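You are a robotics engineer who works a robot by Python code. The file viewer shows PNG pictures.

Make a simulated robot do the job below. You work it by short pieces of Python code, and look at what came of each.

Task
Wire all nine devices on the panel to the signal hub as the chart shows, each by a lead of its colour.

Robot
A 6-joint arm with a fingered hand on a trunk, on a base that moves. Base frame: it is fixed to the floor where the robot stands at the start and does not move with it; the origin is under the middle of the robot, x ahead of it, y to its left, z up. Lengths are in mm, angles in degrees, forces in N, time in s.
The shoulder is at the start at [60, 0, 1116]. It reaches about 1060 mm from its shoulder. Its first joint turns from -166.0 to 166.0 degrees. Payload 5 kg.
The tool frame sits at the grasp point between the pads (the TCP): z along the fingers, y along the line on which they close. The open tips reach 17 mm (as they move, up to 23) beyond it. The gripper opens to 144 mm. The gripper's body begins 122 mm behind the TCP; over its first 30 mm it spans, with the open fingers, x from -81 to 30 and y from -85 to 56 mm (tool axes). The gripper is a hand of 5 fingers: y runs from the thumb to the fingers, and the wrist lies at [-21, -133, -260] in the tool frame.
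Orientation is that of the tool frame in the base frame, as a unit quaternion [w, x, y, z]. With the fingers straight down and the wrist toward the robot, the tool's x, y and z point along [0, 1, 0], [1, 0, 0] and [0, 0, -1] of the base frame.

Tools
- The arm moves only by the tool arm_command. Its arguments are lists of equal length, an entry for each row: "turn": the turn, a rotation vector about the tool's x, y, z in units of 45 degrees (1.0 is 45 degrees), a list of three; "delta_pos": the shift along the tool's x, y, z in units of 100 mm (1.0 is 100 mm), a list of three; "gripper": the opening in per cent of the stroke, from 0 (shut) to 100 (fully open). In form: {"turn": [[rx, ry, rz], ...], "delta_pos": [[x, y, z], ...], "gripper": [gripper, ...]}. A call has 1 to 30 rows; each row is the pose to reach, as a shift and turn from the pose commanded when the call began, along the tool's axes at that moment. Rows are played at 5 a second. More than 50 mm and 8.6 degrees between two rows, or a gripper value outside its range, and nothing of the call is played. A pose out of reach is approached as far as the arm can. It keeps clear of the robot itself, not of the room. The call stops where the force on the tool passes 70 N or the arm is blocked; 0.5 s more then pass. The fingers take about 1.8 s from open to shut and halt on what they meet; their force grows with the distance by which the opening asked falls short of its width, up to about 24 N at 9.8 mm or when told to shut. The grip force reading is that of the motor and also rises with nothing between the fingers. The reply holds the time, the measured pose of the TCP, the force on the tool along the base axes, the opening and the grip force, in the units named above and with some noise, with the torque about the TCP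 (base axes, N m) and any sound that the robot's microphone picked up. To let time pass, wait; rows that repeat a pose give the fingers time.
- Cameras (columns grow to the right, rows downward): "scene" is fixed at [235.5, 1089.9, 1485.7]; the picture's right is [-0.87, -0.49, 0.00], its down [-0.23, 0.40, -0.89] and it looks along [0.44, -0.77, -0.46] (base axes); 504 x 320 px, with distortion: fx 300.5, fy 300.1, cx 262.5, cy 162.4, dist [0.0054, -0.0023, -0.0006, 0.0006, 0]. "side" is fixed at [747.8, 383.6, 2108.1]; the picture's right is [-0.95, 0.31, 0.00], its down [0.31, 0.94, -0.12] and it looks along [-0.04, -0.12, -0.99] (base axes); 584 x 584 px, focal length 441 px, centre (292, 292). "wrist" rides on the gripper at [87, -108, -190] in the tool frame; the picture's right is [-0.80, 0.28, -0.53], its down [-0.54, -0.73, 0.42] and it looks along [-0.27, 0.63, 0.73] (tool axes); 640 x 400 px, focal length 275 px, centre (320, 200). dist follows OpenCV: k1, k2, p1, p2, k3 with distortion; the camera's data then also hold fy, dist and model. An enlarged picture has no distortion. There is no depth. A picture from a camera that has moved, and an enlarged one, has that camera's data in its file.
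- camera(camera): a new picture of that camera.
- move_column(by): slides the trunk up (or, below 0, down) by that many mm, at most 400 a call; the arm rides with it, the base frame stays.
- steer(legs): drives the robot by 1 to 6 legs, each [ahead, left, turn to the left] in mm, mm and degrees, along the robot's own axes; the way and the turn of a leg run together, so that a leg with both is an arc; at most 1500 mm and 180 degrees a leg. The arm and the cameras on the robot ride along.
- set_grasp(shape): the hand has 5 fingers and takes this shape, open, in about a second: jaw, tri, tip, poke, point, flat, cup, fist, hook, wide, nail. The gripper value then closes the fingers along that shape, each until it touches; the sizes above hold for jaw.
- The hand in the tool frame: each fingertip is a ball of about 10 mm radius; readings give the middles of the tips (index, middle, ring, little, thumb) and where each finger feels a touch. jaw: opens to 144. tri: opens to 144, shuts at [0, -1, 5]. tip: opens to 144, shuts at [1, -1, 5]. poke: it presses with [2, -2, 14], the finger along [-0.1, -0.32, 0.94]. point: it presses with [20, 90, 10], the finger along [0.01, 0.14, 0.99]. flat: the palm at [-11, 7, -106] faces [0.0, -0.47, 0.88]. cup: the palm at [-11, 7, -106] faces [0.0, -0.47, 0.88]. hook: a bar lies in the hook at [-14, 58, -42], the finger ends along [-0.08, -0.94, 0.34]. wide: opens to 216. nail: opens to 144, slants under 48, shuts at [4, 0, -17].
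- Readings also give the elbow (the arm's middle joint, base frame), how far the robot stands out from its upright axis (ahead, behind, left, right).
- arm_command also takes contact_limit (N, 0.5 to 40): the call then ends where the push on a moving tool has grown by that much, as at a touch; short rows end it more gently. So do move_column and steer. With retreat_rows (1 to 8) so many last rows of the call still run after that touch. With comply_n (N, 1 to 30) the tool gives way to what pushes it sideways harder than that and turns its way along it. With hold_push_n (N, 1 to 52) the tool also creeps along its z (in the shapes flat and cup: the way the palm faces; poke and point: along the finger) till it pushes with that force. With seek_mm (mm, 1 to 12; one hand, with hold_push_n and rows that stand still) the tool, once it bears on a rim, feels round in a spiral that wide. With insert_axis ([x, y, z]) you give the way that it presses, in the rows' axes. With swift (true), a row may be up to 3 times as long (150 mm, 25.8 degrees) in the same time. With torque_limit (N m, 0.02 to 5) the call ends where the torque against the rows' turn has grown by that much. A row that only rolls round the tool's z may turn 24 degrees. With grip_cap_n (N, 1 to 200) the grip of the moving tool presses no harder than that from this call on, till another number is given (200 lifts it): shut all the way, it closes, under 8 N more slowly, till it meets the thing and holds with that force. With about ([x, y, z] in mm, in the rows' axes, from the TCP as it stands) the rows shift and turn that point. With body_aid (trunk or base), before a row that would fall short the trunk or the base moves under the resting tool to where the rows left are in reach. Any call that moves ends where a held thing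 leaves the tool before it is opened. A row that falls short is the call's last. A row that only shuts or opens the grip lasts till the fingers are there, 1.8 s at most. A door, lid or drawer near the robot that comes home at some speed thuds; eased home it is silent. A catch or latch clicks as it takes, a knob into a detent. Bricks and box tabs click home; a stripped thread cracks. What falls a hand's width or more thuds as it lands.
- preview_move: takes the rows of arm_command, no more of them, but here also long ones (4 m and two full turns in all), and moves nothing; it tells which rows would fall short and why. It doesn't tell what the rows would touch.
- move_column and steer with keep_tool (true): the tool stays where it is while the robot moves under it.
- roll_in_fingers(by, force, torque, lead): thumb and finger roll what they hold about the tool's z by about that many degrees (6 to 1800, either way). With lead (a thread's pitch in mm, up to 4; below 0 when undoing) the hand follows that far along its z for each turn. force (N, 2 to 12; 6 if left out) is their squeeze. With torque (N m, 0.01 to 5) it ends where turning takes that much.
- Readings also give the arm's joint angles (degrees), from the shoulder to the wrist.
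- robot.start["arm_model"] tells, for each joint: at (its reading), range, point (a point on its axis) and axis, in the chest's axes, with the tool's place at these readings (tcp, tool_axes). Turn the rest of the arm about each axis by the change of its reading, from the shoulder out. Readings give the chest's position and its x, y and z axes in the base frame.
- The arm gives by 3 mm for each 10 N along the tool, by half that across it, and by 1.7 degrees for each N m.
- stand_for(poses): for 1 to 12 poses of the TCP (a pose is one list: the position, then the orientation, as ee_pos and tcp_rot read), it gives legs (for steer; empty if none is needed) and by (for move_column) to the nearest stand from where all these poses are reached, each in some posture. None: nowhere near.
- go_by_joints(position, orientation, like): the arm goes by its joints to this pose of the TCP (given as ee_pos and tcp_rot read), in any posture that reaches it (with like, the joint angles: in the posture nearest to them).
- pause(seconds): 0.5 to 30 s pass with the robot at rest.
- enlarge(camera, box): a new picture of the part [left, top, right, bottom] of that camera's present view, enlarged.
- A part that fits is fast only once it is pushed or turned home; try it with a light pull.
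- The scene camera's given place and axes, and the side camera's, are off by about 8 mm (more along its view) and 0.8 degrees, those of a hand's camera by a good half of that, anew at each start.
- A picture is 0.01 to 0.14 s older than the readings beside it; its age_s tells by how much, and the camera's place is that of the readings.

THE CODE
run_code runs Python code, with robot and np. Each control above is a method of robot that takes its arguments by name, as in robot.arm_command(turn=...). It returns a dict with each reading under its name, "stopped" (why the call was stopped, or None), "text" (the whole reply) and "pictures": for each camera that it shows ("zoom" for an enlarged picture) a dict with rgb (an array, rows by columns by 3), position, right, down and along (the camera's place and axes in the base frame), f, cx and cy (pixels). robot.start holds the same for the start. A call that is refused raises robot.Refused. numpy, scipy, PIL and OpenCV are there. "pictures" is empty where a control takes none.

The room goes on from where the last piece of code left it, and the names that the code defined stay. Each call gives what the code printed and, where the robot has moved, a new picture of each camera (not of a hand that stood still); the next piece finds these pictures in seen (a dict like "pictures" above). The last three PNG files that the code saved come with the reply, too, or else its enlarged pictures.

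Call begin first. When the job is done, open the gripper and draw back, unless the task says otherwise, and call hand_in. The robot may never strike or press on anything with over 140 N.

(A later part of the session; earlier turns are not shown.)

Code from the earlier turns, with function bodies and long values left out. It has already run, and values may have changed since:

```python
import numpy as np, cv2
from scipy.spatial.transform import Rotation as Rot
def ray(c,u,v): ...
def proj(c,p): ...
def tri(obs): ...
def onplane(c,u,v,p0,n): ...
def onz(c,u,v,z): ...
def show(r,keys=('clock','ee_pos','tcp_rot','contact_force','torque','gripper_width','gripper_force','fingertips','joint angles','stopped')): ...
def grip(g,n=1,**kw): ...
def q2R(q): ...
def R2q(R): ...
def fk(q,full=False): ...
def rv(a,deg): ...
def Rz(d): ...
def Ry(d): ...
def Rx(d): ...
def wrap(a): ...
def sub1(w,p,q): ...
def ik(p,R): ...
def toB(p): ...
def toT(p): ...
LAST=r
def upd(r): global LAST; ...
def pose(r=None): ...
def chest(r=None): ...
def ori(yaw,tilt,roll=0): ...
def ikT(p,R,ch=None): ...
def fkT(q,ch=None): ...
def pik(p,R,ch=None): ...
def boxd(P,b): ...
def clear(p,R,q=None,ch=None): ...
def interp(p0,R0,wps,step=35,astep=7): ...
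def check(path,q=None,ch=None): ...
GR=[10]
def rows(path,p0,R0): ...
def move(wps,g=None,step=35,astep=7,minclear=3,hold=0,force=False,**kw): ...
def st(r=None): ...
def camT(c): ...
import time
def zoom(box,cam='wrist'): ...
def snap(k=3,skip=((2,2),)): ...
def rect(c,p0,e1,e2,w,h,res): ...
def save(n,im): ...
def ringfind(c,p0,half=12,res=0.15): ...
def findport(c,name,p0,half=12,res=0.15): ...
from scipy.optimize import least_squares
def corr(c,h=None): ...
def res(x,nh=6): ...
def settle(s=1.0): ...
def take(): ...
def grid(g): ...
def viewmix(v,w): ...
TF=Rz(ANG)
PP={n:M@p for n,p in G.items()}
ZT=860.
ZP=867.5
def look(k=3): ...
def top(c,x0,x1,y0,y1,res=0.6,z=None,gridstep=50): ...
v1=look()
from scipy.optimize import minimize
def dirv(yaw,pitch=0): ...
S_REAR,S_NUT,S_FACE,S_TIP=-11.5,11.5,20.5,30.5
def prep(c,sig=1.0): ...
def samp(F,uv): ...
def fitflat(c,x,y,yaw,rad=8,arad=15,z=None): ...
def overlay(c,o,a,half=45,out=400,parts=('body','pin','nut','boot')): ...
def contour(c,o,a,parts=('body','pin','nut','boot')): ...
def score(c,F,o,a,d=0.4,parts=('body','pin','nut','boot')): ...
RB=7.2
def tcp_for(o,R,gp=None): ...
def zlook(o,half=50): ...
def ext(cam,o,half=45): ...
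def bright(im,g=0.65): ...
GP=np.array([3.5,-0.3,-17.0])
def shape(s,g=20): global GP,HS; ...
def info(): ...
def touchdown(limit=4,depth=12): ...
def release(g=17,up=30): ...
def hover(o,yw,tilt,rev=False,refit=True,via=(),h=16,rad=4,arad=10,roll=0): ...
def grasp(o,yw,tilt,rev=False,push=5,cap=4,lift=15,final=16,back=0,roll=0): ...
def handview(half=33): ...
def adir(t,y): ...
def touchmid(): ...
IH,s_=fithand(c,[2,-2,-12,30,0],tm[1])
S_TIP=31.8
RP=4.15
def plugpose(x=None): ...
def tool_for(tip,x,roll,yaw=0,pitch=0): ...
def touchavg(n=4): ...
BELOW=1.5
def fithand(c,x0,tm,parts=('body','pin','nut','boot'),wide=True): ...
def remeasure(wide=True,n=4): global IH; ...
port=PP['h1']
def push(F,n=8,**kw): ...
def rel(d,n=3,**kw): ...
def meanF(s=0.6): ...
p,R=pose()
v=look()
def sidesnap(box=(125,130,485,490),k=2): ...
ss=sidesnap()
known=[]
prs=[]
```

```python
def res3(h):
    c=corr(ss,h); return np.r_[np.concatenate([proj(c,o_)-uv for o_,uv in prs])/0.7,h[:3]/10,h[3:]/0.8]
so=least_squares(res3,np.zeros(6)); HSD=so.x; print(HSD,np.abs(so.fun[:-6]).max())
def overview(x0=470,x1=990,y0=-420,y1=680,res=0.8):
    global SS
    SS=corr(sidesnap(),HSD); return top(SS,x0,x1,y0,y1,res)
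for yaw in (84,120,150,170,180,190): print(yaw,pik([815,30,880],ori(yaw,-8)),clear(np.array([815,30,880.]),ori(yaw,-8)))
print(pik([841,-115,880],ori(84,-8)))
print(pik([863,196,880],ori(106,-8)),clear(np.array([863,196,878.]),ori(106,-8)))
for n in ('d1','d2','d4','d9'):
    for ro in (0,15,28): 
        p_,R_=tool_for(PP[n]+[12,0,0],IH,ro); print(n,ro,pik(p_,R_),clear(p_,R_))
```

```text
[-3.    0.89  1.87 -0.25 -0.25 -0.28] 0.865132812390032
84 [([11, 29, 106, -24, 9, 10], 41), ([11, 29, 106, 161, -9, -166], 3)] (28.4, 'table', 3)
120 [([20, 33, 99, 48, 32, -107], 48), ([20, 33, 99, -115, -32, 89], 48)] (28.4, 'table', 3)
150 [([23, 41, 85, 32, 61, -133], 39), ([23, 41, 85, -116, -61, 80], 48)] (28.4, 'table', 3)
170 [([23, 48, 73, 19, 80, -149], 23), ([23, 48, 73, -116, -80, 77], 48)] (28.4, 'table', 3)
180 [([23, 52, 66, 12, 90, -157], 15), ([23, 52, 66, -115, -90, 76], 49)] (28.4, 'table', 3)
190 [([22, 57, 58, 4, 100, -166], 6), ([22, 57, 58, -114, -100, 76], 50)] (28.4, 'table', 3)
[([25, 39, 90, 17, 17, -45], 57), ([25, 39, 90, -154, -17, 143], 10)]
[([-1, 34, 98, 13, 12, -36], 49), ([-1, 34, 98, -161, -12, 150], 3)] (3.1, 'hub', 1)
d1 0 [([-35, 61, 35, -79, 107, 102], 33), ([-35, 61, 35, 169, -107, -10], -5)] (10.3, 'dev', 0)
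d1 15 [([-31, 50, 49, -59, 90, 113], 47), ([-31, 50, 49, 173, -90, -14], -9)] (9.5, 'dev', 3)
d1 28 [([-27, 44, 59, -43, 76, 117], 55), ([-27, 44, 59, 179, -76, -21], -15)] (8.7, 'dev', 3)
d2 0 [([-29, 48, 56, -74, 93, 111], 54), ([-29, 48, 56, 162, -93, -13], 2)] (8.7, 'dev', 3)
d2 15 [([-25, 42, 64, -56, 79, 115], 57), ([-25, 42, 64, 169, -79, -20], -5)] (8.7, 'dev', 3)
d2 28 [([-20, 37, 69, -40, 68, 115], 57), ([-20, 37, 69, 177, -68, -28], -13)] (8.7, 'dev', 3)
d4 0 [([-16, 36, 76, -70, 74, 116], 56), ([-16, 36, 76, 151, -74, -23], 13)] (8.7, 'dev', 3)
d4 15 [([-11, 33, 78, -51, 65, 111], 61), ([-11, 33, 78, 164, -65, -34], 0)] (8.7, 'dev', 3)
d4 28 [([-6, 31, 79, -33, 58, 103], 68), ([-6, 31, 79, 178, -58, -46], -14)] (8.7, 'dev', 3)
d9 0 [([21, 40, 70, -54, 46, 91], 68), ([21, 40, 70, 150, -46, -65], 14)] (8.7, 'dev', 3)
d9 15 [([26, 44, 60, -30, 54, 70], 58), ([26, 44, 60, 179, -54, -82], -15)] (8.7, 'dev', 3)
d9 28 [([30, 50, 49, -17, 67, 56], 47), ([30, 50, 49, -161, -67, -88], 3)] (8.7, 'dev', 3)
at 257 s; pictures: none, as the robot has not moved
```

```python
def plan(p1,R1,zs=None,xs=830,minclear=8,lift=True):
    p0,R0=pose(); p1=np.asarray(p1,float); best=None
    zs=max(p0[2],p1[2],960) if zs is None else zs
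    w=Rot.from_matrix(R1@R0.T).as_rotvec(); ws=[w]
    if np.linalg.norm(w)>1.5: ws.append(w-2*np.pi*w/np.linalg.norm(w))
    a=np.array([min(p0[0],xs),p0[1],zs]); b=np.array([min(p1[0],xs),p1[1],zs])
    for wi,w in enumerate(ws):
      for dx,dy,dz in [(0,0,0),(0,20,0),(0,-20,0),(20,0,0),(-20,0,0),(0,35,30),(0,-35,30),(35,0,30),(-35,0,30),(25,25,30),(-25,25,30),(25,-25,30),(-25,-25,30)]:
        wps=[(a,R0)] if lift else []
        for s,k in ((.25,.7),(.5,1),(.75,.7)):
            wps.append((a+(b-a)*s+[0,0,dz*k],Rx(dx*k)@Ry(dy*k)@Rot.from_rotvec(w*s).as_matrix()@R0))
        wps+=[(b,R1),(p1,R1)]
        c=check(interp(p0,R0,wps))
        if not c['ok']: continue
        mid=check(interp(p0,R0,wps[:-1])[1:]) 
        if c['clear'][0]<minclear and (not mid['ok'] or mid['clear'][0]<minclear): continue
        cost=max(c['jump'],14)+0.25*np.hypot(dx,dy)+20*wi+max(0,15-c['margin'])
        if best is None or cost<best[0]: best=(cost,wps,c)
        if cost<=16: return best
    if best is None: raise RuntimeError('no plan')
    return best
def travel(p1,R1,step=35,astep=7,**kw):
    _,wps,c=plan(p1,R1,**kw); return move(wps,step=step,astep=astep,minclear=-3)
def hover(o,yw,tilt,rev=False,refit=True,h=16,rad=5,arad=10,roll=0,far=True):
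    o=np.array([o[0],o[1],ZP]); R=ori(yw+180*rev,tilt,roll)
    if far: travel(tcp_for(o+[0,0,50],R),R,xs=860)
    move([(tcp_for(o+[0,0,h],R),R)],step=15,minclear=-5); settle(0.8)
    c=zlook(o)
    if refit: o,yw,s_=fitflat(c,o[0],o[1],yw,rad,arad); print('fit',o,round(yw,1),round(s_,2))
    return o,yw,overlay(c,o,dirv(yw),out=330)
_move=move
def move(*a,**k):
    import io,contextlib
    f=io.StringIO()
    with contextlib.redirect_stdout(f): r=_move(*a,**k)
    if r['stopped'] and 'as much as was asked' not in r['stopped']: print('STOPPED',r['stopped'])
    return r
shape('tip',17)
o,yw,im1=hover([841,-114.7],-95.5,5,rev=True)
ok=grasp(o,yw,5,rev=True,final=8); print(ok); st()
p,R=pose()
save('a',np.hstack([im1,cv2.resize(bright(zlook(p+R@[0,0,10],35)['rgb']),(528,330))]))
```

```text
fit [ 841.3  -115.85  867.5 ] -97.7 0.93
pinch centre [ 841.85 -115.25  872.52] err [-0.67  0.47] [None, None, None, None, [-8.4, -26.0, 17.0]]
  w 11.0 gf 4.2 touch [[2.5, 9.5, 10.1], None, None, None, [1.4, -13.6, 13.4]] meanF [-0.5  0.2  4.5] snd []
  w 10.9 gf 3.7 touch [[1.1, 7.5, 7.1], None, None, None, [0.6, -6.3, 7.1]] meanF None snd []
  w 8.9 gf 8.2 touch [[0.9, 8.4, 6.9], None, None, None, [-0.7, -5.8, 7.2]] meanF [-0.  -0.1 -0.1] snd []
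True
t 275.7 p [ 843.8 -116.8  889.3] F [-0.4  0.1  0.1] w 8.9 gf 8.2 q [29, 41, 0, 85, 34, 30, -62]
at 276 s; pictures: scene, wrist, side, a.png
```

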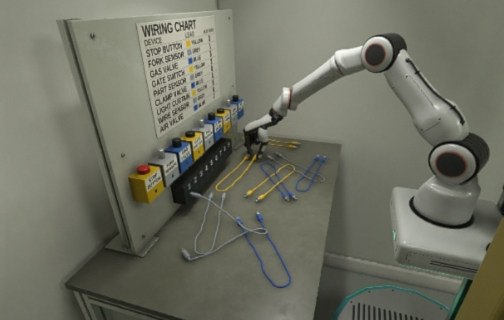

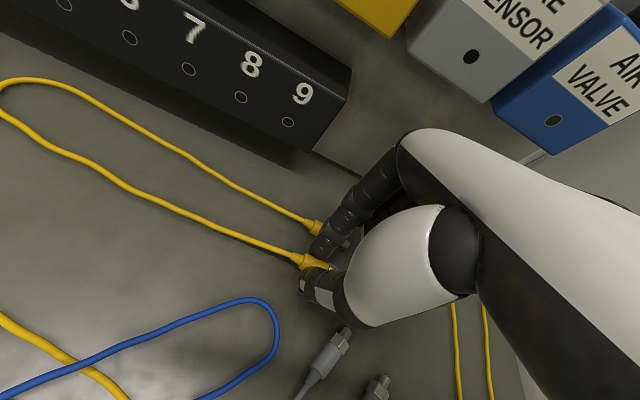

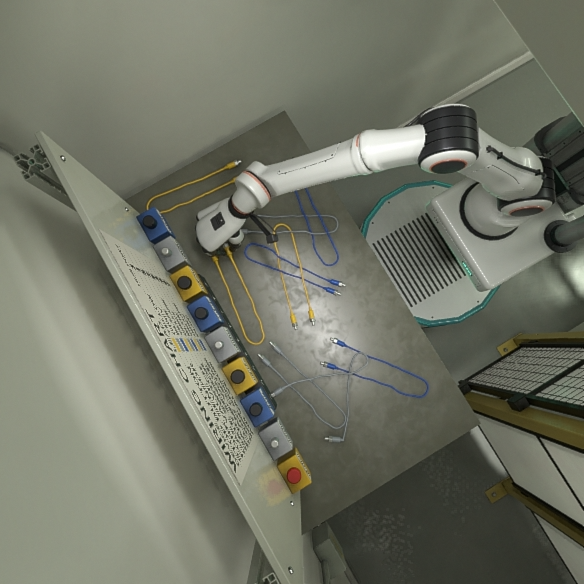

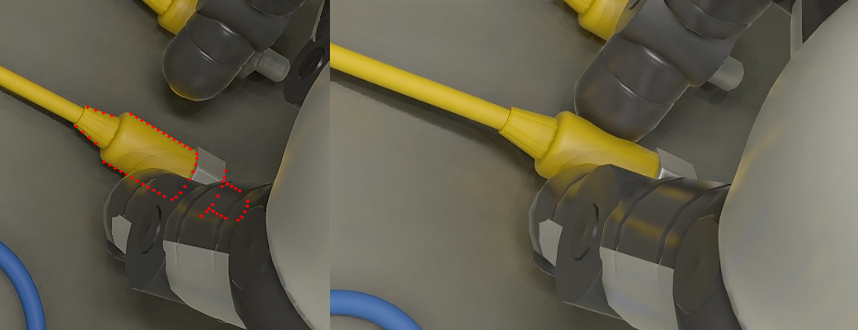

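```python
def carry(pts,tilt,rev,step=18,minclear=0):
    "pts: (x,y,height above table,plug yaw)"
    wps=[]
    for x,y,h,yw_ in pts:
        R=ori(yw_+180*rev,tilt); wps.append((tcp_for([x,y,ZT+h],R),R))
    r=move(wps,step=step,astep=6,minclear=minclear); info(); return r
def laydown(g=17,up=45):
    touchdown(2.5,25); settle(0.5); p,R=pose(); q=p+R@GP; print('laid at',q); release(g,up); q[2]=ZP; return q
carry([(830,-112,60,-95),(760,-20,60,-50),(740,25,55,-10),(810,30,35,-5),(812,30,24,-5)],5,True)
q=laydown(); st()
travel([780,-30,960],ori(20,20))
v=look()
save('a',top(v,650,950,-200,250,0.6))
```

```text
w 7.2 gf 7.9 touch [[0.2, 6.7, 8.4], None, None, None, [-0.2, -5.6, 7.3]] meanF None snd []
laid at [811.42  31.41 873.22]
t 288.1 p [812.4  31.2 922.9] F [-0.6 -0.1 -0.1] w 22.7 gf 0.1 q [21, 58, 0, 49, -1, 108, -146]
at 295 s; pictures: scene, wrist, side, a.png
```

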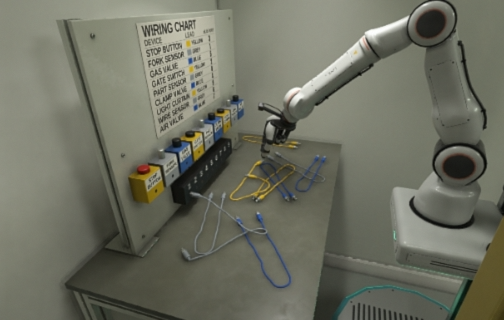

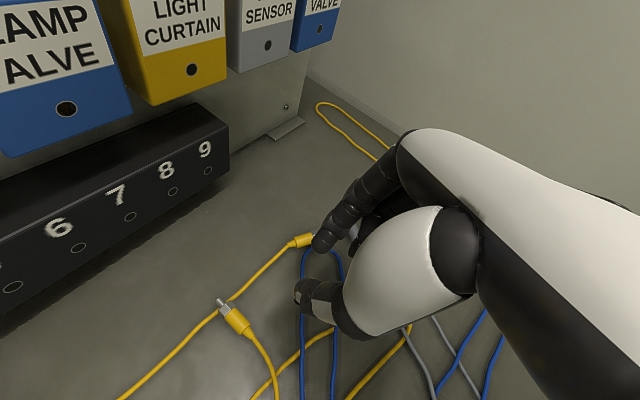

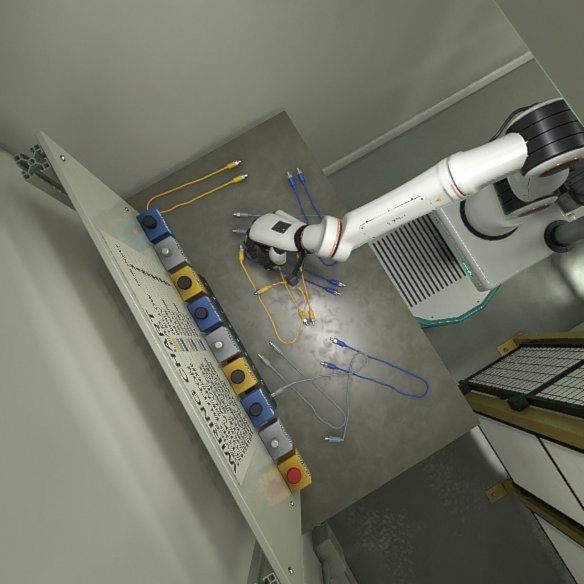

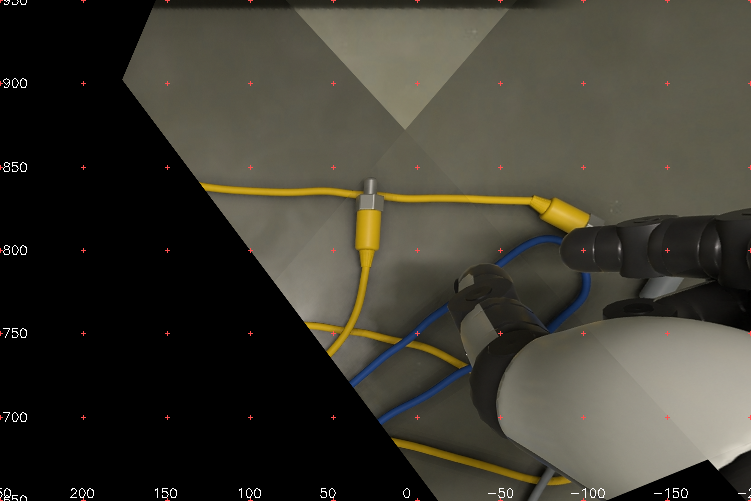

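```python
o,yw,s_=fitflat(v,812,30,-2,6,10); print(o,yw,s_)
ov=overview(600,990,-250,550)
def ngrasp(o,yw,tilt=30,back=0,lift=12):
    global IH
    R=ori(yw,tilt); o=o-back*dirv(yw)
    move([(tcp_for([o[0],o[1],ZT+20],R),R)],step=5,force=True); settle(0.5)
    move([(tcp_for([o[0],o[1],ZT+5],R),R)],step=1.5,contact_limit=3,force=True)
    settle(0.5); p,Rm=pose(); pc=p+Rm@GP; print('pinch centre',pc,'err',(Rz(-yw)@(pc-o))[:2],LAST.get('touch'))
    if pc[2]>ZT+15.5: print('TOO HIGH'); return False
    GR[0]=0
    upd(grip(0,5,grip_cap_n=5,hold_push_n=4,insert_axis=(Rm.T@[0,0,-1]).tolist())); info()
    p,Rm=pose(); move([(p+[0,0,lift],Rm)],step=4,force=True)
    for f in (7,11,16,200): upd(grip(0,3,grip_cap_n=f))
    settle(0.8); info(); IH=np.array([1.1,-2,-14,tilt,0.])
    t=LAST.get('touch'); return bool(t and t[0] and t[4] and t[0][1]-t[4][1]>10.5)
shape('nail',20)
o,yw,im1=hover(o,yw,30,h=20)
ok=ngrasp(o,yw); print(ok)
if ok: im2=remeasure(); save('a',np.hstack([cv2.resize(im1,(400,400)),im2]))
save('b',ov)
```

```text
[811.73  29.45 867.5 ] -3.3640629958063846 1.262975398883007
fit [810.92  29.22 867.5 ] -3.3 1.04
pinch centre [809.93  29.42 871.65] err [-1.    0.14] None
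  w 8.8 gf 5.0 touch [[4.4, 4.5, -13.7], None, None, None, [0.4, -12.8, -13.5]] meanF [-0.7 -0.3  3.9] snd []
  w 4.6 gf 24.1 touch [[2.9, 4.8, -13.5], None, None, None, [2.9, -7.8, -15.8]] meanF [-0.2 -0.1  0.1] snd []
True
in hand [  1.32  -1.95 -12.82  31.62  -1.46] 0.93 touch [  3.1   -1.35 -14.38] 13.1 w 4.6 24.0
at 314 s; pictures: scene, wrist, side, a.png, b.png
```

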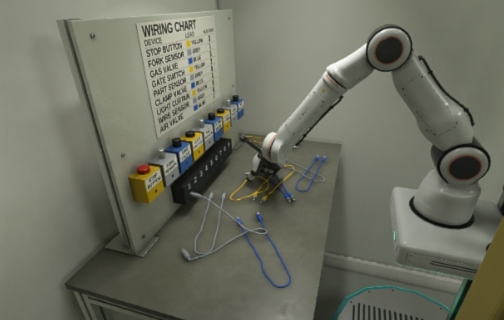

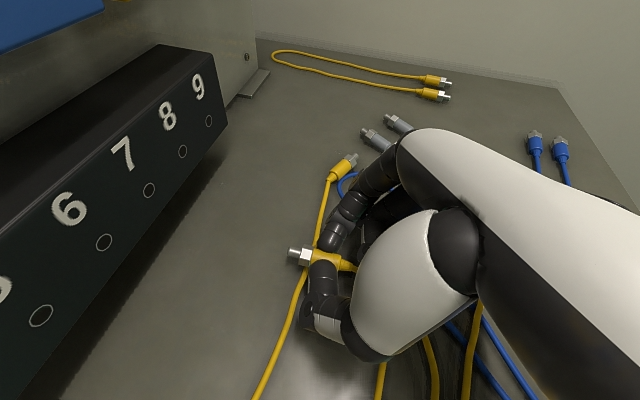

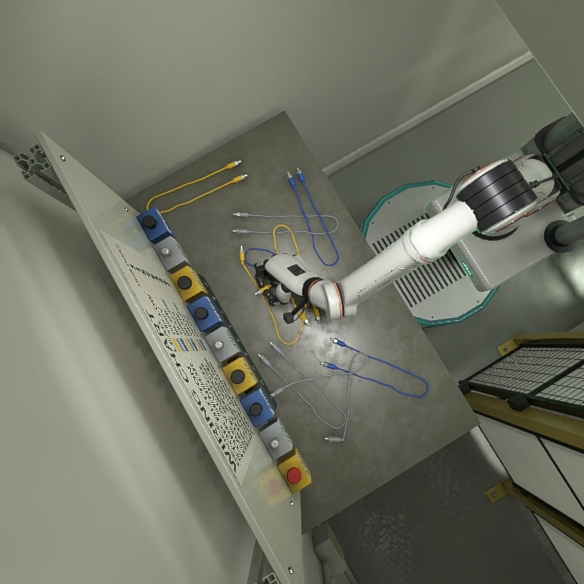

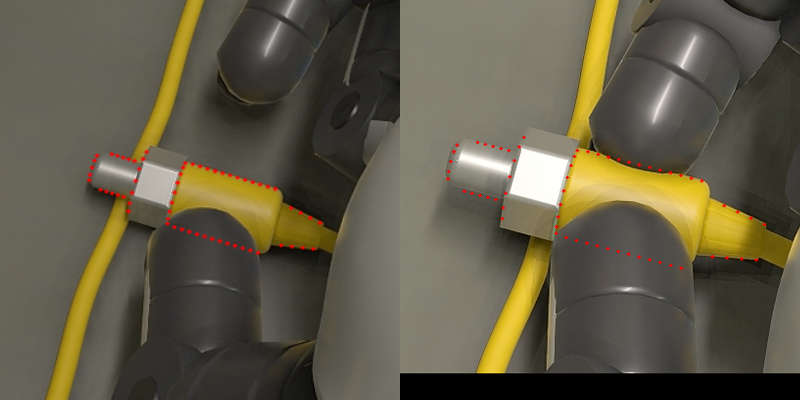

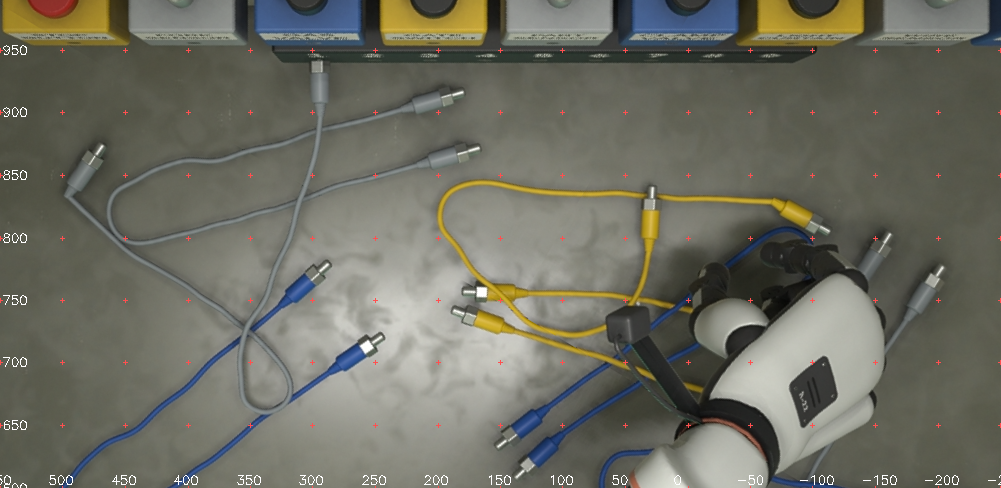

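```python
def heard(r): return [l for l in r['text'].split('\n') if l.startswith('heard')]
def approach(name,roll,via=(),step=20):
    port=PP[name]
    move(list(via)+[tool_for(port-[60,0,0],IH,roll),tool_for(port-[22,0,0],IH,roll)],step=step,astep=5,minclear=0)
    im=remeasure(); 
    move([tool_for(port-[12,0,0],IH,roll)],step=6,minclear=-5)
    im=remeasure(wide=False); return im
def start(name,roll,off=(0,0)):
    port=PP[name]+[0,off[0],off[1]]
    move([tool_for(port-[4,0,0],IH,roll)],step=4,minclear=-5); settle(0.8); e=plugpose()[0]-port; print('before',e)
    r=rel([11,-0.6*e[1],-0.6*e[2]],8,contact_limit=6); F=meanF(); d=plugpose()[0]-PP[name]; print('after',d,'F',F,'stopped' if r['stopped'] else '',heard(r))
    return d[0]
def portview(name):
    c=handview(40)
    return np.hstack([overlay(c,IH[:3],adir(*IH[3:]),half=40,out=400),cv2.resize(bright(ext('side',PP[name]+[-30,0,0],90)['rgb']),(400,400))])
p,R=pose()
im=approach('d1',15,via=[(p+[-10,0,120],R),tool_for([830,120,1070],IH,5),tool_for([840,400,1070],IH,15)])
d=start('d1',15)
save('a',np.hstack([im,portview('d1')]))
```

```text
Traceback (most recent call last):
  File "code51", line 18, in <module>
    im=approach('d1',15,via=[(p+[-10,0,120],R),tool_for([830,120,1070],IH,5),tool_for([840,400,1070],IH,15)])
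  File "code51", line 5, in approach
    move(list(via)+[tool_for(port-[60,0,0],IH,roll),tool_for(port-[22,0,0],IH,roll)],step=step,astep=5,minclear=0)
    ~~~~^^^^^^^^^^^^^^^^^^^^^^^^^^^^^^^^^^^^^^^^^^^^^^^^^^^^^^^^^^^^^^^^^^^^^^^^^^^^^^^^^^^^^^^^^^^^^^^^^^^^^^^^^^
  File "code48", line 36, in move
    with contextlib.redirect_stdout(f): r=_move(*a,**k)
                                          ~~~~~^^^^^^^^
  File "code10", line 41, in move
    if not force and (not c['ok'] or c['clear'][0]<minclear): raise RuntimeError(str(c))
                                                              ^^^^^^^^^^^^^^^^^^^^^^^^^^
RuntimeError: {'ok': False, 'margin': -3, 'jump': 5, 'clear': (30.4, 'table', 3), 'q': array([-33.,  42.,   0.,  64., 167., -83.,  -6.])}
at 314 s; pictures: none, as the robot has not moved
```

```python
st()
def straight_pose(p,q7sum=None):
    "orientation at p, near the present one, where the wrist is almost straight"
    p0,R0=pose(); R=R0.copy(); hz=np.array([0,0.602,0.7985])
    for i in range(30):
        s=ikT(p,R)
        q=s[0][0]; _,_,J=fkT(q); fa=(J[5]-J[4]); fa/=np.linalg.norm(fa)
        h=R@hz; ax=np.cross(h,fa); ang=np.degrees(np.arcsin(min(1,np.linalg.norm(ax))))
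        if ang<9: break
        R=rv(ax,min(ang-8,4))@R
    return R
p,R=pose(); pt=np.array([800,50,990.])
Rs=straight_pose(pt); print(pik(pt,Rs),np.degrees(Rot.from_matrix(Rs@R.T).as_rotvec()),check(interp(p,R,[(p+[0,0,60],R),(pt,Rs)])))
```

```text
t 314.4 p [815.4  30.  865.7] F [ 0.3 -0.5 -0.4] w 4.6 gf 24.0 q [-1, 34, 0, 110, 112, -46, 3]
[([12, 12, 123, -79, 8, 153], 19), ([12, 12, 123, 105, -8, -24], 24)] [ 16.13 -11.01  18.48] {'ok': True, 'margin': 24, 'jump': 11, 'clear': (43.2, 'table', 3), 'q': array([ 12.,  12.,   0., 123., 105.,  -8., -24.])}
at 314 s; pictures: none, as the robot has not moved
```

```python
move([(p+[0,0,60],R),(pt,Rs)],step=20,astep=5); settle(0.5); st()
def flipA():
    p,R=pose(); qa=[q for q,m in ikT(p,R) if q[5]>0][0]
    r=upd(robot.go_by_joints(position=toB(p).tolist(),orientation=R2q(TF@R),like=qa.tolist())); settle(0.5); st(); return r
r=flipA(); info()
im=remeasure(); save('a',im)
```

```text
t 317.3 p [799.7  47.1 990.5] F [ 0.2  0.5 -0.7] w 4.6 gf 24.1 q [12, 12, 0, 123, 109, -7, -28]
Traceback (most recent call last):
  File "code53", line 6, in <module>
    r=flipA(); info()
  File "code53", line 5, in flipA
    r=upd(robot.go_by_joints(position=toB(p).tolist(),orientation=R2q(TF@R),like=qa.tolist())); settle(0.5); st(); return r
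          ~~~~~~~~~~~~~~~~~~^^^^^^^^^^^^^^^^^^^^^^^^^^^^^^^^^^^^^^^^^^^^^^^^^^^^^^^^^^^^^^^^^
Refused: it found no way there; nothing moved
at 317 s; pictures: scene, wrist, side
```

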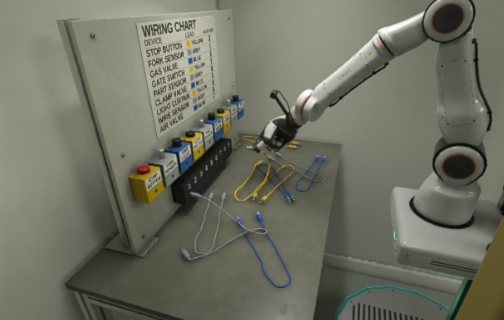

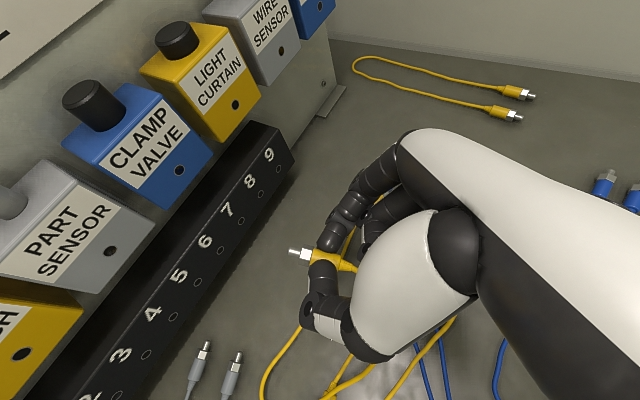

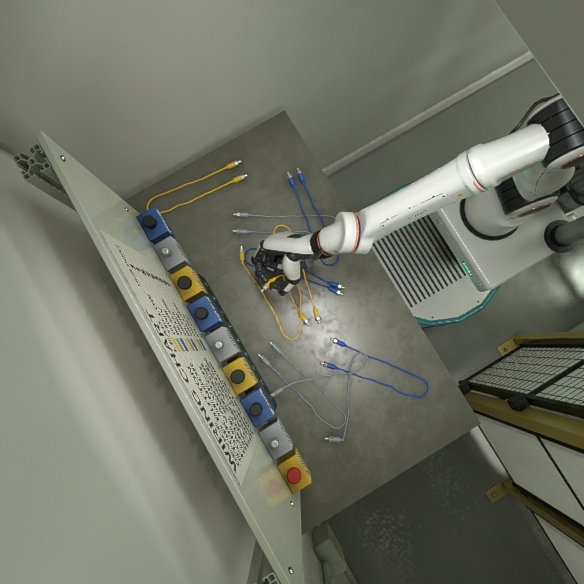

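```python
def jointrows(qs,minclear=15):
    q0=np.array(LAST['joint angles']); pm,Rm,_=fkT(q0); path=[]; cl=1e9; qp=q0
    for q1 in qs:
        q1=np.array(q1,float); d=np.abs(q1-qp); n=int(np.ceil(max(d[5]/4,d[4]/12,d[6]/12,d[:4].max()/2,1)))
        for i in range(1,n+1):
            q=qp+(q1-qp)*i/n; p,R,_=fkT(q); path.append((p,R)); cl=min(cl,clear(p,R,q)[0])
        qp=q1
    print('rows',len(path),'clear',cl,'zmin',min(p[2] for p,R in path))
    assert cl>minclear
    return upd(robot.arm_command(**rows(path,pm,Rm),gripper=[GR[0]]*len(path)))
q=np.array(LAST['joint angles']); q1=q.copy(); q1[5]=12
jointrows([q1]); settle(0.5); st()
if LAST['joint angles'][5]>0:
    q=np.array(LAST['joint angles']); q2=q.copy(); q2[6]+=q[4]+55; q2[4]=-55; q2[5]=15
    jointrows([q2]); settle(0.5); st()
im=remeasure(); save('a',im)
```

```text
rows 5 clear 90.1 zmin 996.7359847695274
t 319.2 p [ 829.3  117.8 1028.7] F [-0.3 -0.9  0.4] w 4.6 gf 23.8 q [12, 12, 0, 123, 109, 12, -28]
rows 14 clear 88.3 zmin 963.6624478097383
t 323.1 p [780.   26.6 975. ] F [-0.2  0.1 -0.2] w 4.5 gf 24.1 q [12, 12, 0, 122, -54, 15, 134]
in hand [  1.15  -2.1  -12.31  31.62  -1.78] 0.89 touch [  3.35  -1.58 -13.85] 13.2 w 4.5 23.9
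at 325 s; pictures: scene, wrist, side, a.png
```

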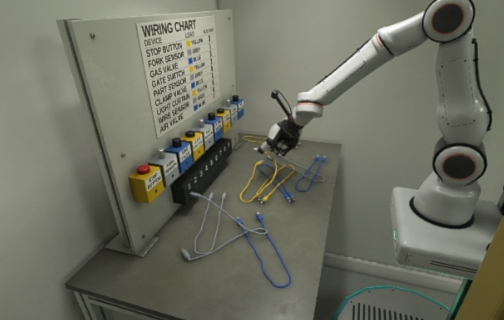

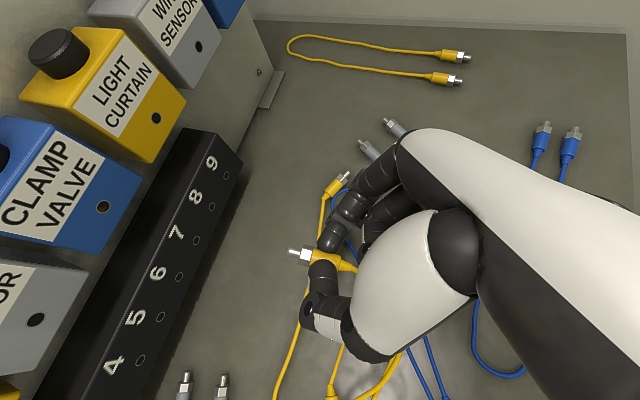

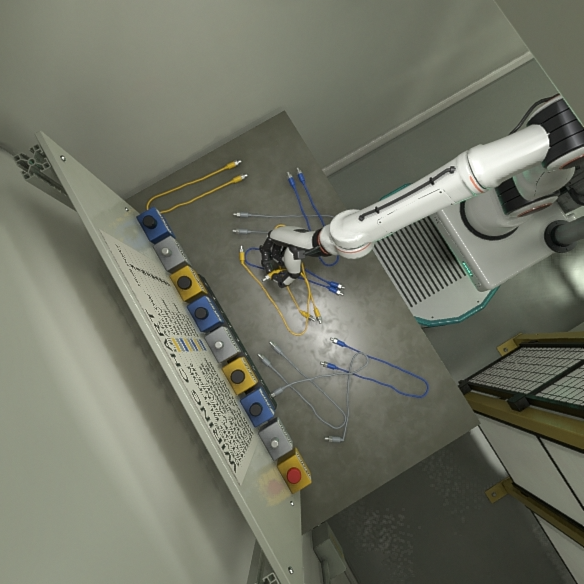

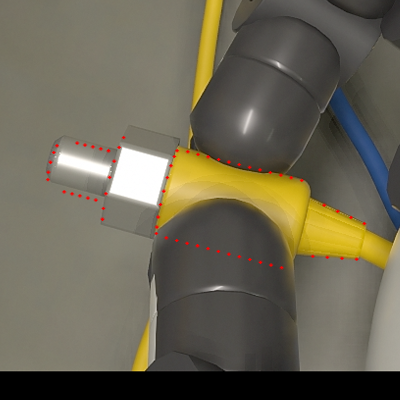

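```python
def hcontour(c,o,a):
    v=c['position']-o; v/=np.linalg.norm(v); n=np.cross(a,v); n/=np.linalg.norm(n); u=np.cross(n,a)
    if n[1]<0: n=-n
    P=[];N=[];W=[]
    def side(s0,s1,r0,r1,k,w,sgs=(1,-1)):
        for sg in sgs:
            for t in np.linspace(0,1,k): P.append(o+a*(s0+(s1-s0)*t)+sg*n*(r0+(r1-r0)*t));N.append(n);W.append(w)
    def arc(s,r,k,w,l0,l1):
        for t in np.radians(np.linspace(l0,l1,k)): P.append(o+a*s+r*(n*np.sin(t)+u*np.cos(t)));N.append(a);W.append(w)
    side(-9.5,10,RB,RB,12,0.8,(1,)); side(-21,-13.5,2.95,4.35,6,0.8); side(22.5,29,RP,RP,8,1.5)
    arc(S_NUT,7.3,9,1,-40,70); arc(S_FACE,7.8,7,0.6,-60,60)
    for t in np.linspace(-2.4,2.4,5): P.append(o+a*(S_TIP-0.03*t*t)+n*t);N.append(a);W.append(0.8)
    return np.array(P),np.array(N),np.array(W)
def hscore(c,F,o,a,d):
    P,N,W=hcontour(c,o,a); g=np.linalg.norm(samp(F,proj(c,P+N*d))-samp(F,proj(c,P-N*d)),axis=1)
    return float((W*(g/(g+0.25))).sum()/W.sum())
def fithand(c,x0,tm,wide=True):
    px=c['f']/225
    def cost(x,F,d):
        a=adir(x[3],x[4]); dn=np.array([-a[2],0,a[0]]); e=x[:3]-tm; e=e-a*(a@e)
        return -hscore(c,F,x[:3],a,d)+0.008*(e[1]/1.0)**2+0.008*((e@dn-BELOW)/1.0)**2+0.004*(x[4]/3)**2
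    F=prep(c,0.7*px); cand=[]
    for dt in (np.arange(-30,31,5) if wide else (-4,0,4)):
        t=x0[3]+dt; a=adir(t,0); dn=np.array([-a[2],0,a[0]])
        for ds in np.arange(-8,7,1.5):
            for dz in (-2,0,2):
                x=np.r_[tm+a*ds+dn*(BELOW+dz),t,0]; cand.append((cost(x,F,1.0),x))
    cand.sort(key=lambda t:t[0]); F2=prep(c,0.18*px); best=None
    for _,x in cand[:5]:
        for FF,d in ((F,0.9),(F2,0.3)):
            so=minimize(cost,x,args=(FF,d),method='Nelder-Mead',options=dict(initial_simplex=np.vstack([x,x+np.diag([.6,.6,.6,2.5,2.5])]),xatol=.03,fatol=1e-4)); x=so.x
        if best is None or so.fun<best.fun: best=so
    return best.x,-best.fun
im=remeasure()
save('a',np.hstack([im,cv2.resize(bright(ext('scene',np.array([760,110,890.]),130)['rgb']),(630,400)),cv2.resize(bright(ext('side',np.array([760,110,870.]),130)['rgb']),(400,400))]))
```

```text
in hand [  1.37  -2.45 -12.92  32.32  -1.28] 0.55 touch [  3.45  -1.38 -14.18] 13.8 w 4.5 23.9
at 327 s; pictures: scene, wrist, side, a.png
```

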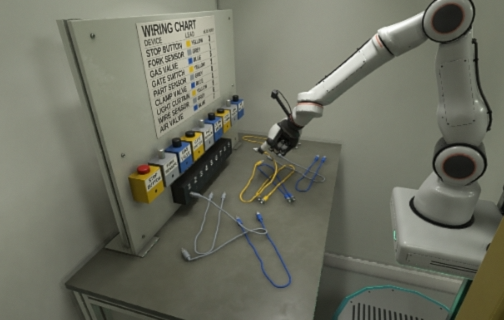

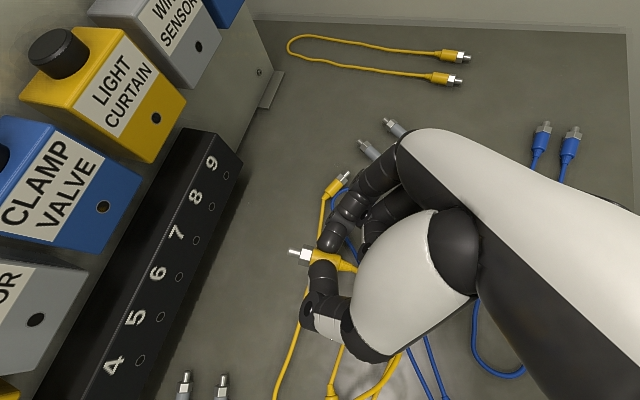

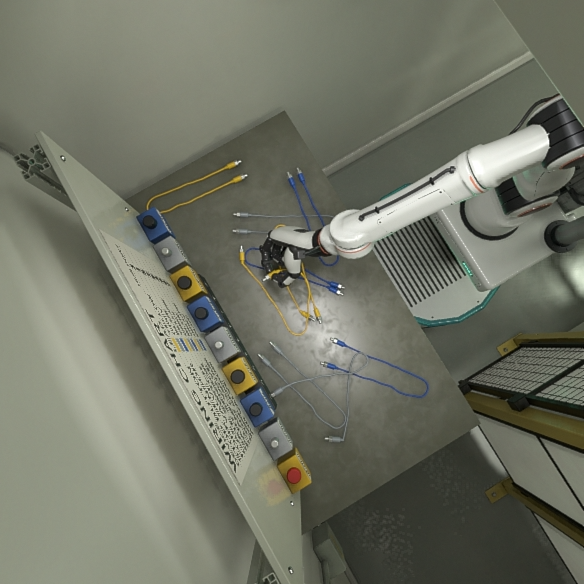

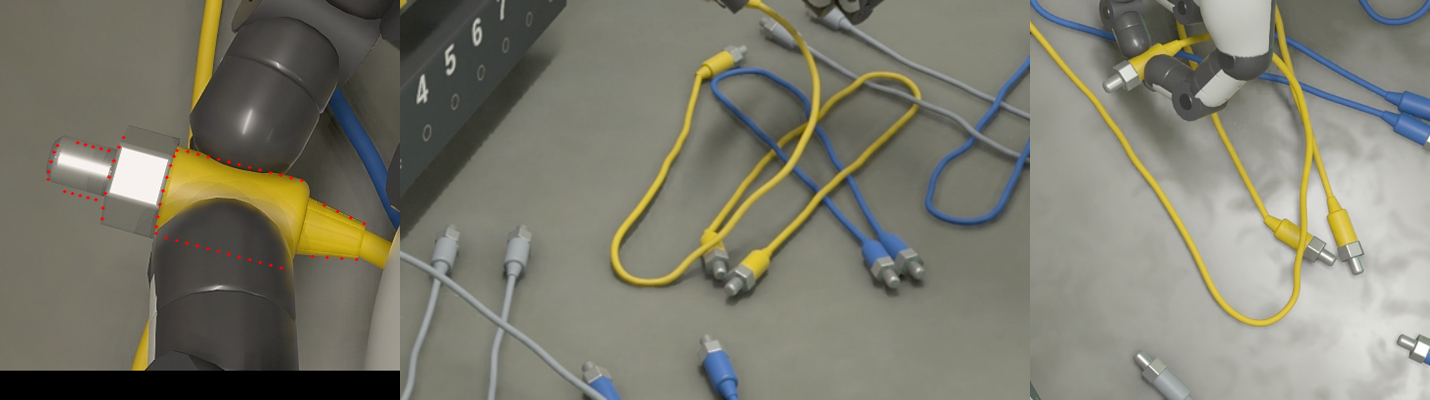

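```python
def hoverlay(c,x,half=30,out=400):
    o=x[:3];a=adir(*x[3:]); uv=proj(c,o+a*6); h=half*c['f']/((o-c['position'])@c['along']); s=out/(2*h)
    M=np.array([[s,0,out/2-s*uv[0]],[0,s,out*0.3-s*uv[1]]]); im=cv2.warpAffine(c['rgb'],M,(out,int(out*0.6)),flags=cv2.INTER_CUBIC); im=bright(im,0.75)
    for q in proj(c,hcontour(c,o,a)[0]):
        q=M@np.r_[q,1]; cv2.circle(im,(int(q[0]*8),int(q[1]*8)),9,(255,0,0),-1,cv2.LINE_AA,3)
    return im
c=handview(); save('a',hoverlay(c,IH,out=1100))
```

```text
at 327 s; pictures: a.png
```

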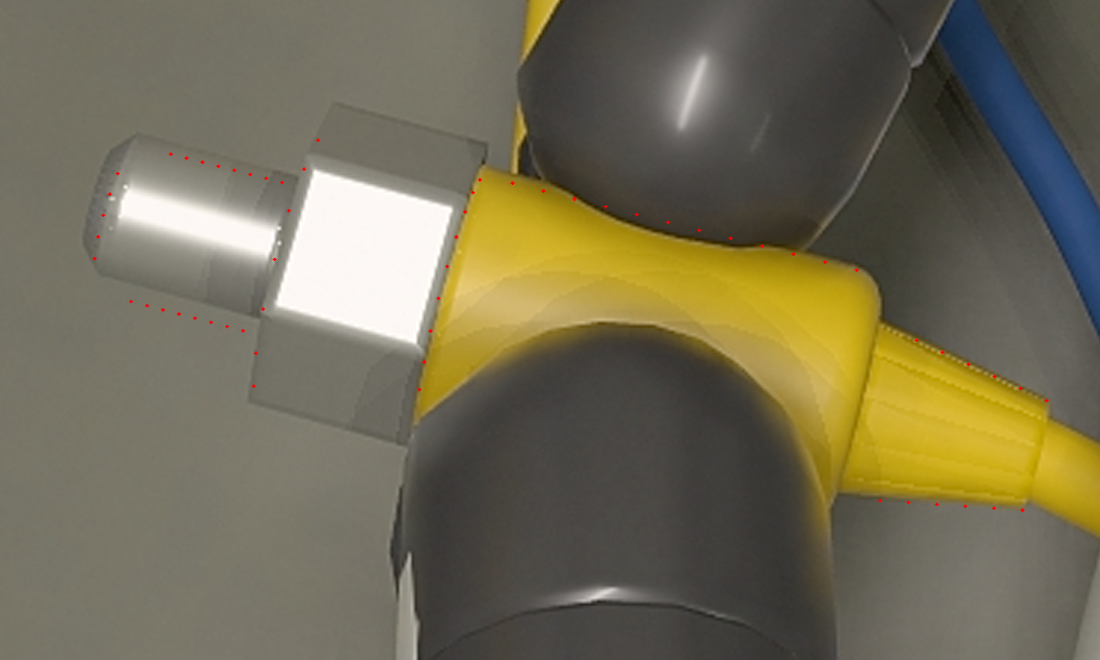

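```python
def hsegs(c,o,a,rn=8.3):
    v=c['position']-o; v/=np.linalg.norm(v); n=np.cross(a,v); n/=np.linalg.norm(n)
    if n[1]<0: n=-n
    u=v-a*(a@v); u/=np.linalg.norm(u); S=[]; t=np.linspace(0,1,6)[:,None]
    def side(s0,s1,r0,r1,w,sgs=(1,-1)):
        for sg in sgs: S.append((o+a*(s0+(s1-s0)*t)+sg*n*(r0+(r1-r0)*t),n,w))
    def arc(s,r,w,l0,l1):
        th=np.radians(l0+(l1-l0)*t); S.append((o+a*s+r*(n*np.sin(th)+u*np.cos(th)),a,w))
    side(8.5,11,RB,RB,0.5,(1,)); side(-10,-7,RB,RB,0.5,(1,)); side(-21,-12.5,2.9,4.55,1); side(22,25.5,RP,RP,0.8); side(26,29.8,RP,RP,1); side(12.5,19.5,rn,rn,1)
    arc(S_NUT,7.3,1,-40,10); arc(S_NUT,7.3,1,15,70); arc(S_FACE,7.8,0.4,-60,-35); arc(S_FACE,7.8,0.4,35,60)
    tt=-2+4*t; S.append((o+a*(32.2-0.03*tt*tt)+n*tt,a,0.7))
    return np.array([s[0] for s in S]),np.array([s[1] for s in S])[:,None],np.array([s[2] for s in S])
def hcontour(c,o,a): P,N,W=hsegs(c,o,a,RN[0]); return P.reshape(-1,3),N,W
RN=[8.3]
def hscore(c,F,o,a,d,rn=8.3):
    P,N,W=hsegs(c,o,a,rn); g=(samp(F,proj(c,P+N*d))-samp(F,proj(c,P-N*d))).reshape(len(W),6,3).mean(1); g=np.linalg.norm(g,axis=1)
    return float((W*(g/(g+0.15))).sum()/W.sum())
def fithand(c,x0,tm,wide=True):
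    px=c['f']/225
    def cost(x,F,d):
        a=adir(x[3],x[4]); dn=np.array([-a[2],0,a[0]]); e=x[:3]-tm; e=e-a*(a@e)
        return -hscore(c,F,x[:3],a,d,8.15+0.55*np.tanh(x[5]))+0.008*(e[1]/1.0)**2+0.008*((e@dn-BELOW)/1.0)**2+0.004*(x[4]/3)**2
    F=prep(c,0.6*px); cand=[]
    for dt in (np.arange(-30,31,4) if wide else (-6,-3,0,3,6)):
        t=x0[3]+dt; a=adir(t,0); dn=np.array([-a[2],0,a[0]])
        for ds in np.arange(-8,7,1.5):
            for dz in (-3,-1.5,0,1.5,3):
                x=np.r_[tm+a*ds+dn*(BELOW+dz),t,0,0]; cand.append((cost(x,F,0.8),x))
    cand.sort(key=lambda t:t[0]); F2=prep(c,0.15*px); best=None
    for _,x in cand[:6]:
        for FF,d in ((F,0.7),(F2,0.28)):
            so=minimize(cost,x,args=(FF,d),method='Nelder-Mead',options=dict(initial_simplex=np.vstack([x,x+np.diag([.6,.6,.6,2.5,2.5,.7])]),xatol=.04,fatol=2e-4)); x=so.x
        if best is None or so.fun<best.fun: best=so
    RN[0]=8.15+0.55*np.tanh(best.x[5])
    return best.x[:5],-best.fun
def remeasure(wide=True,n=4):
    global IH
    T=touchavg(n)
    if T is None: raise RuntimeError('no plug in the fingers')
    tm=T.mean(0)
    c=handview(); IH,s_=fithand(c,IH,tm,wide=wide); print('in hand',IH,round(s_,2),'touch',tm,round(T[0,1]-T[1,1],1),'w',LAST['gripper_width'],LAST['gripper_force'])
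    return hoverlay(c,IH,out=667)
t0=time.time(); im=remeasure(); print(time.time()-t0); save('a',im)
```

```text
Traceback (most recent call last):
  File "code57", line 42, in remeasure
    c=handview(); IH,s_=fithand(c,IH,tm,wide=wide); print('in hand',IH,round(s_,2),'touch',tm,round(T[0,1]-T[1,1],1),'w',LAST['gripper_width'],LAST['gripper_force'])
                        ~~~~~~~^^^^^^^^^^^^^^^^^^^
  File "code57", line 29, in fithand
    x=np.r_[tm+a*ds+dn*(BELOW+dz),t,0,0]; cand.append((cost(x,F,0.8),x))
                                                       ~~~~^^^^^^^^^
  File "code57", line 23, in cost
    return -hscore(c,F,x[:3],a,d,8.15+0.55*np.tanh(x[5]))+0.008*(e[1]/1.0)**2+0.008*((e@dn-BELOW)/1.0)**2+0.004*(x[4]/3)**2
            ~~~~~~^^^^^^^^^^^^^^^^^^^^^^^^^^^^^^^^^^^^^^^
  File "code57", line 17, in hscore
    P,N,W=hsegs(c,o,a,rn); g=(samp(F,proj(c,P+N*d))-samp(F,proj(c,P-N*d))).reshape(len(W),6,3).mean(1); g=np.linalg.norm(g,axis=1)
                             ~~~~~~~~~~~~~~~~~~~~~~~~~~~~~~~~~~~~~~~~~~~~~~~~~~~~~^^^^^^^^^^^^
ValueError: cannot reshape array of size 360 into shape (15,6,3)
at 329 s; pictures: scene, wrist, side, 556_zoom.png
```

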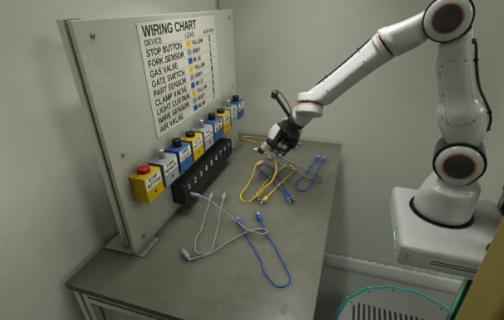

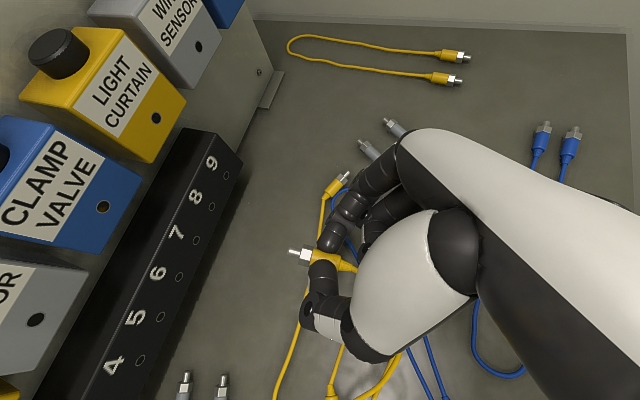

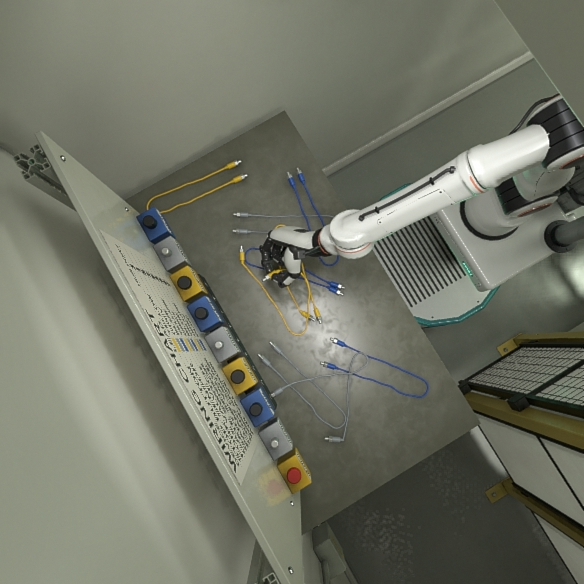

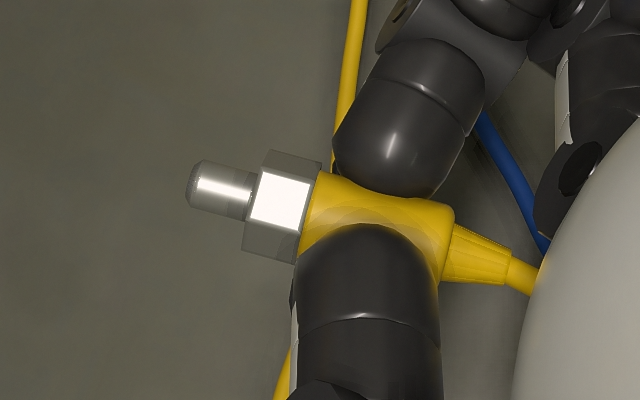

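```python
def hscore(c,F,o,a,d,rn=8.3):
    P,N,W=hsegs(c,o,a,rn); g=(samp(F,proj(c,P+N*d))-samp(F,proj(c,P-N*d))).reshape(len(W),6,-1).mean(1); g=np.linalg.norm(g,axis=1)
    return float((W*(g/(g+0.15))).sum()/W.sum())
im0=remeasure()
im=approach('d1',15,via=[tool_for([830,100,1070],IH,5),tool_for([840,400,1070],IH,15)])
print(plugpose()); st()
save('a',np.hstack([im0,im]))
```

```text
in hand [  2.03  -2.98 -10.7   17.67   4.06] 0.64 touch [  5.75  -2.55 -11.2 ] 12.6 w 3.3 23.0
in hand [ 2.34 -1.79 -6.85 16.17  0.2 ] 0.73 touch [ 2.48 -2.38 -8.3 ] 13.8 w 3.6 23.9
in hand [ 1.05 -0.95 -7.58 20.21 -5.21] 0.79 touch [ 1.75 -2.   -8.9 ] 13.7 w 3.8 11.0
(array([ 920.59,  452.06, 1043.35]), array([ 0.99,  0.11, -0.05]))
t 343.7 p [ 890.1  449.7 1037.4] F [0.6 0.4 0.1] w 3.8 gf 11.0 q [-30, 53, 0, 41, -59, 104, 95]
at 344 s; pictures: scene, wrist, side, a.png
```

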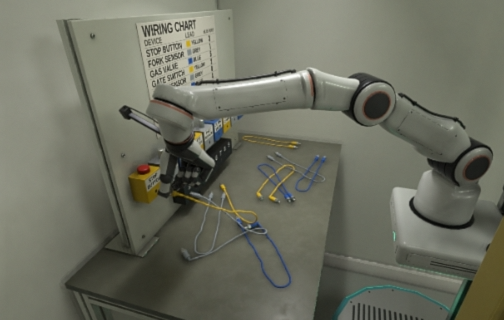

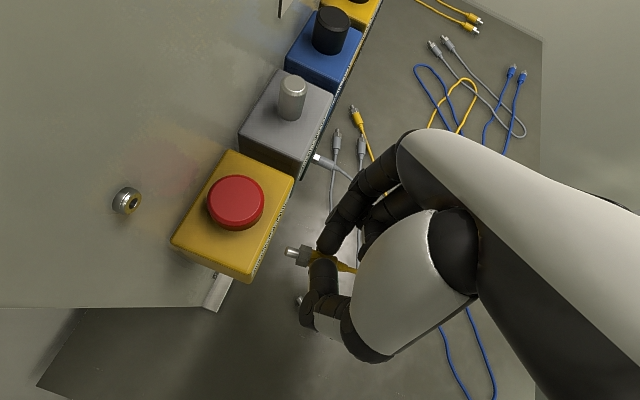

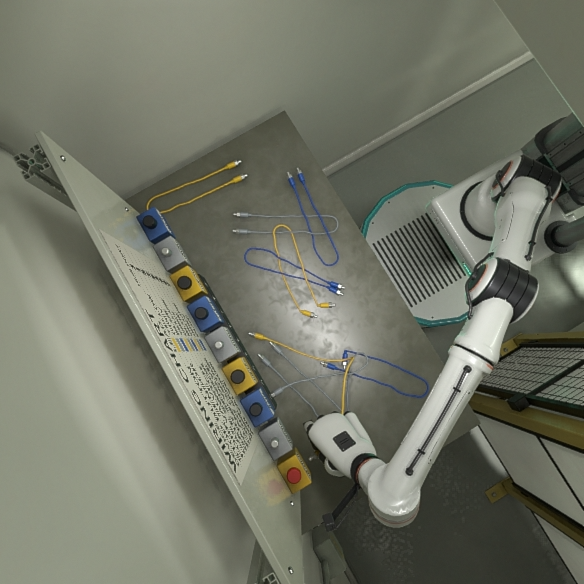

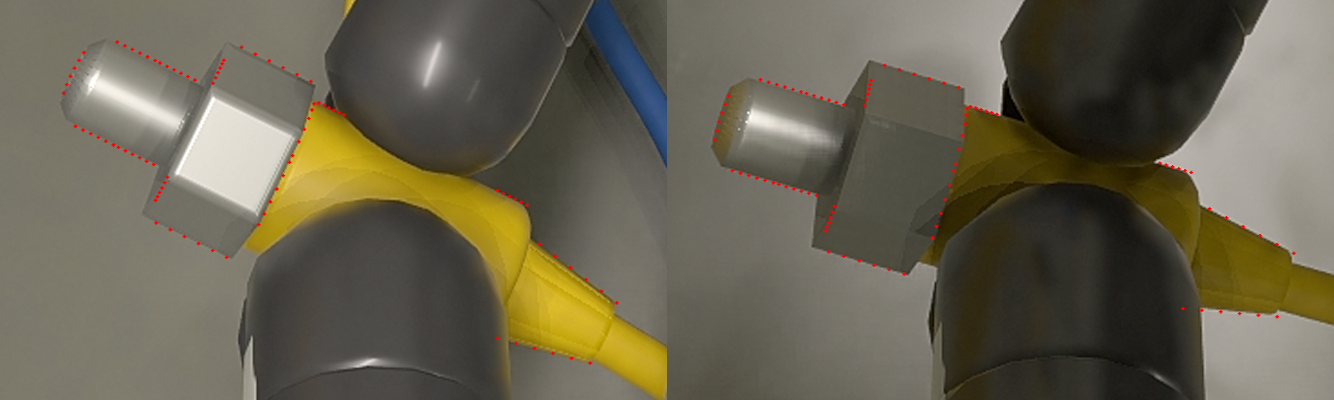

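```python
im=remeasure(wide=False,n=2)
d=start('d1',15); info()
save('a',np.hstack([im,portview('d1')]))
```

```text
in hand [ 0.95 -1.07 -7.51 19.97 -5.02] 0.8 touch [ 1.42 -1.15 -9.28] 13.0 w 3.5 11.0
before [-4.02  0.57 -0.11]
after [ 2.25  0.99 -1.58] F [-4.76 -1.1  -0.96] stopped []
  w 2.2 gf 23.5 touch [[4.8, 5.8, -8.0], None, None, None, [4.7, -8.0, -7.1]] meanF [-4.8 -1.1 -1. ] snd []
at 349 s; pictures: scene, wrist, side, a.png
```

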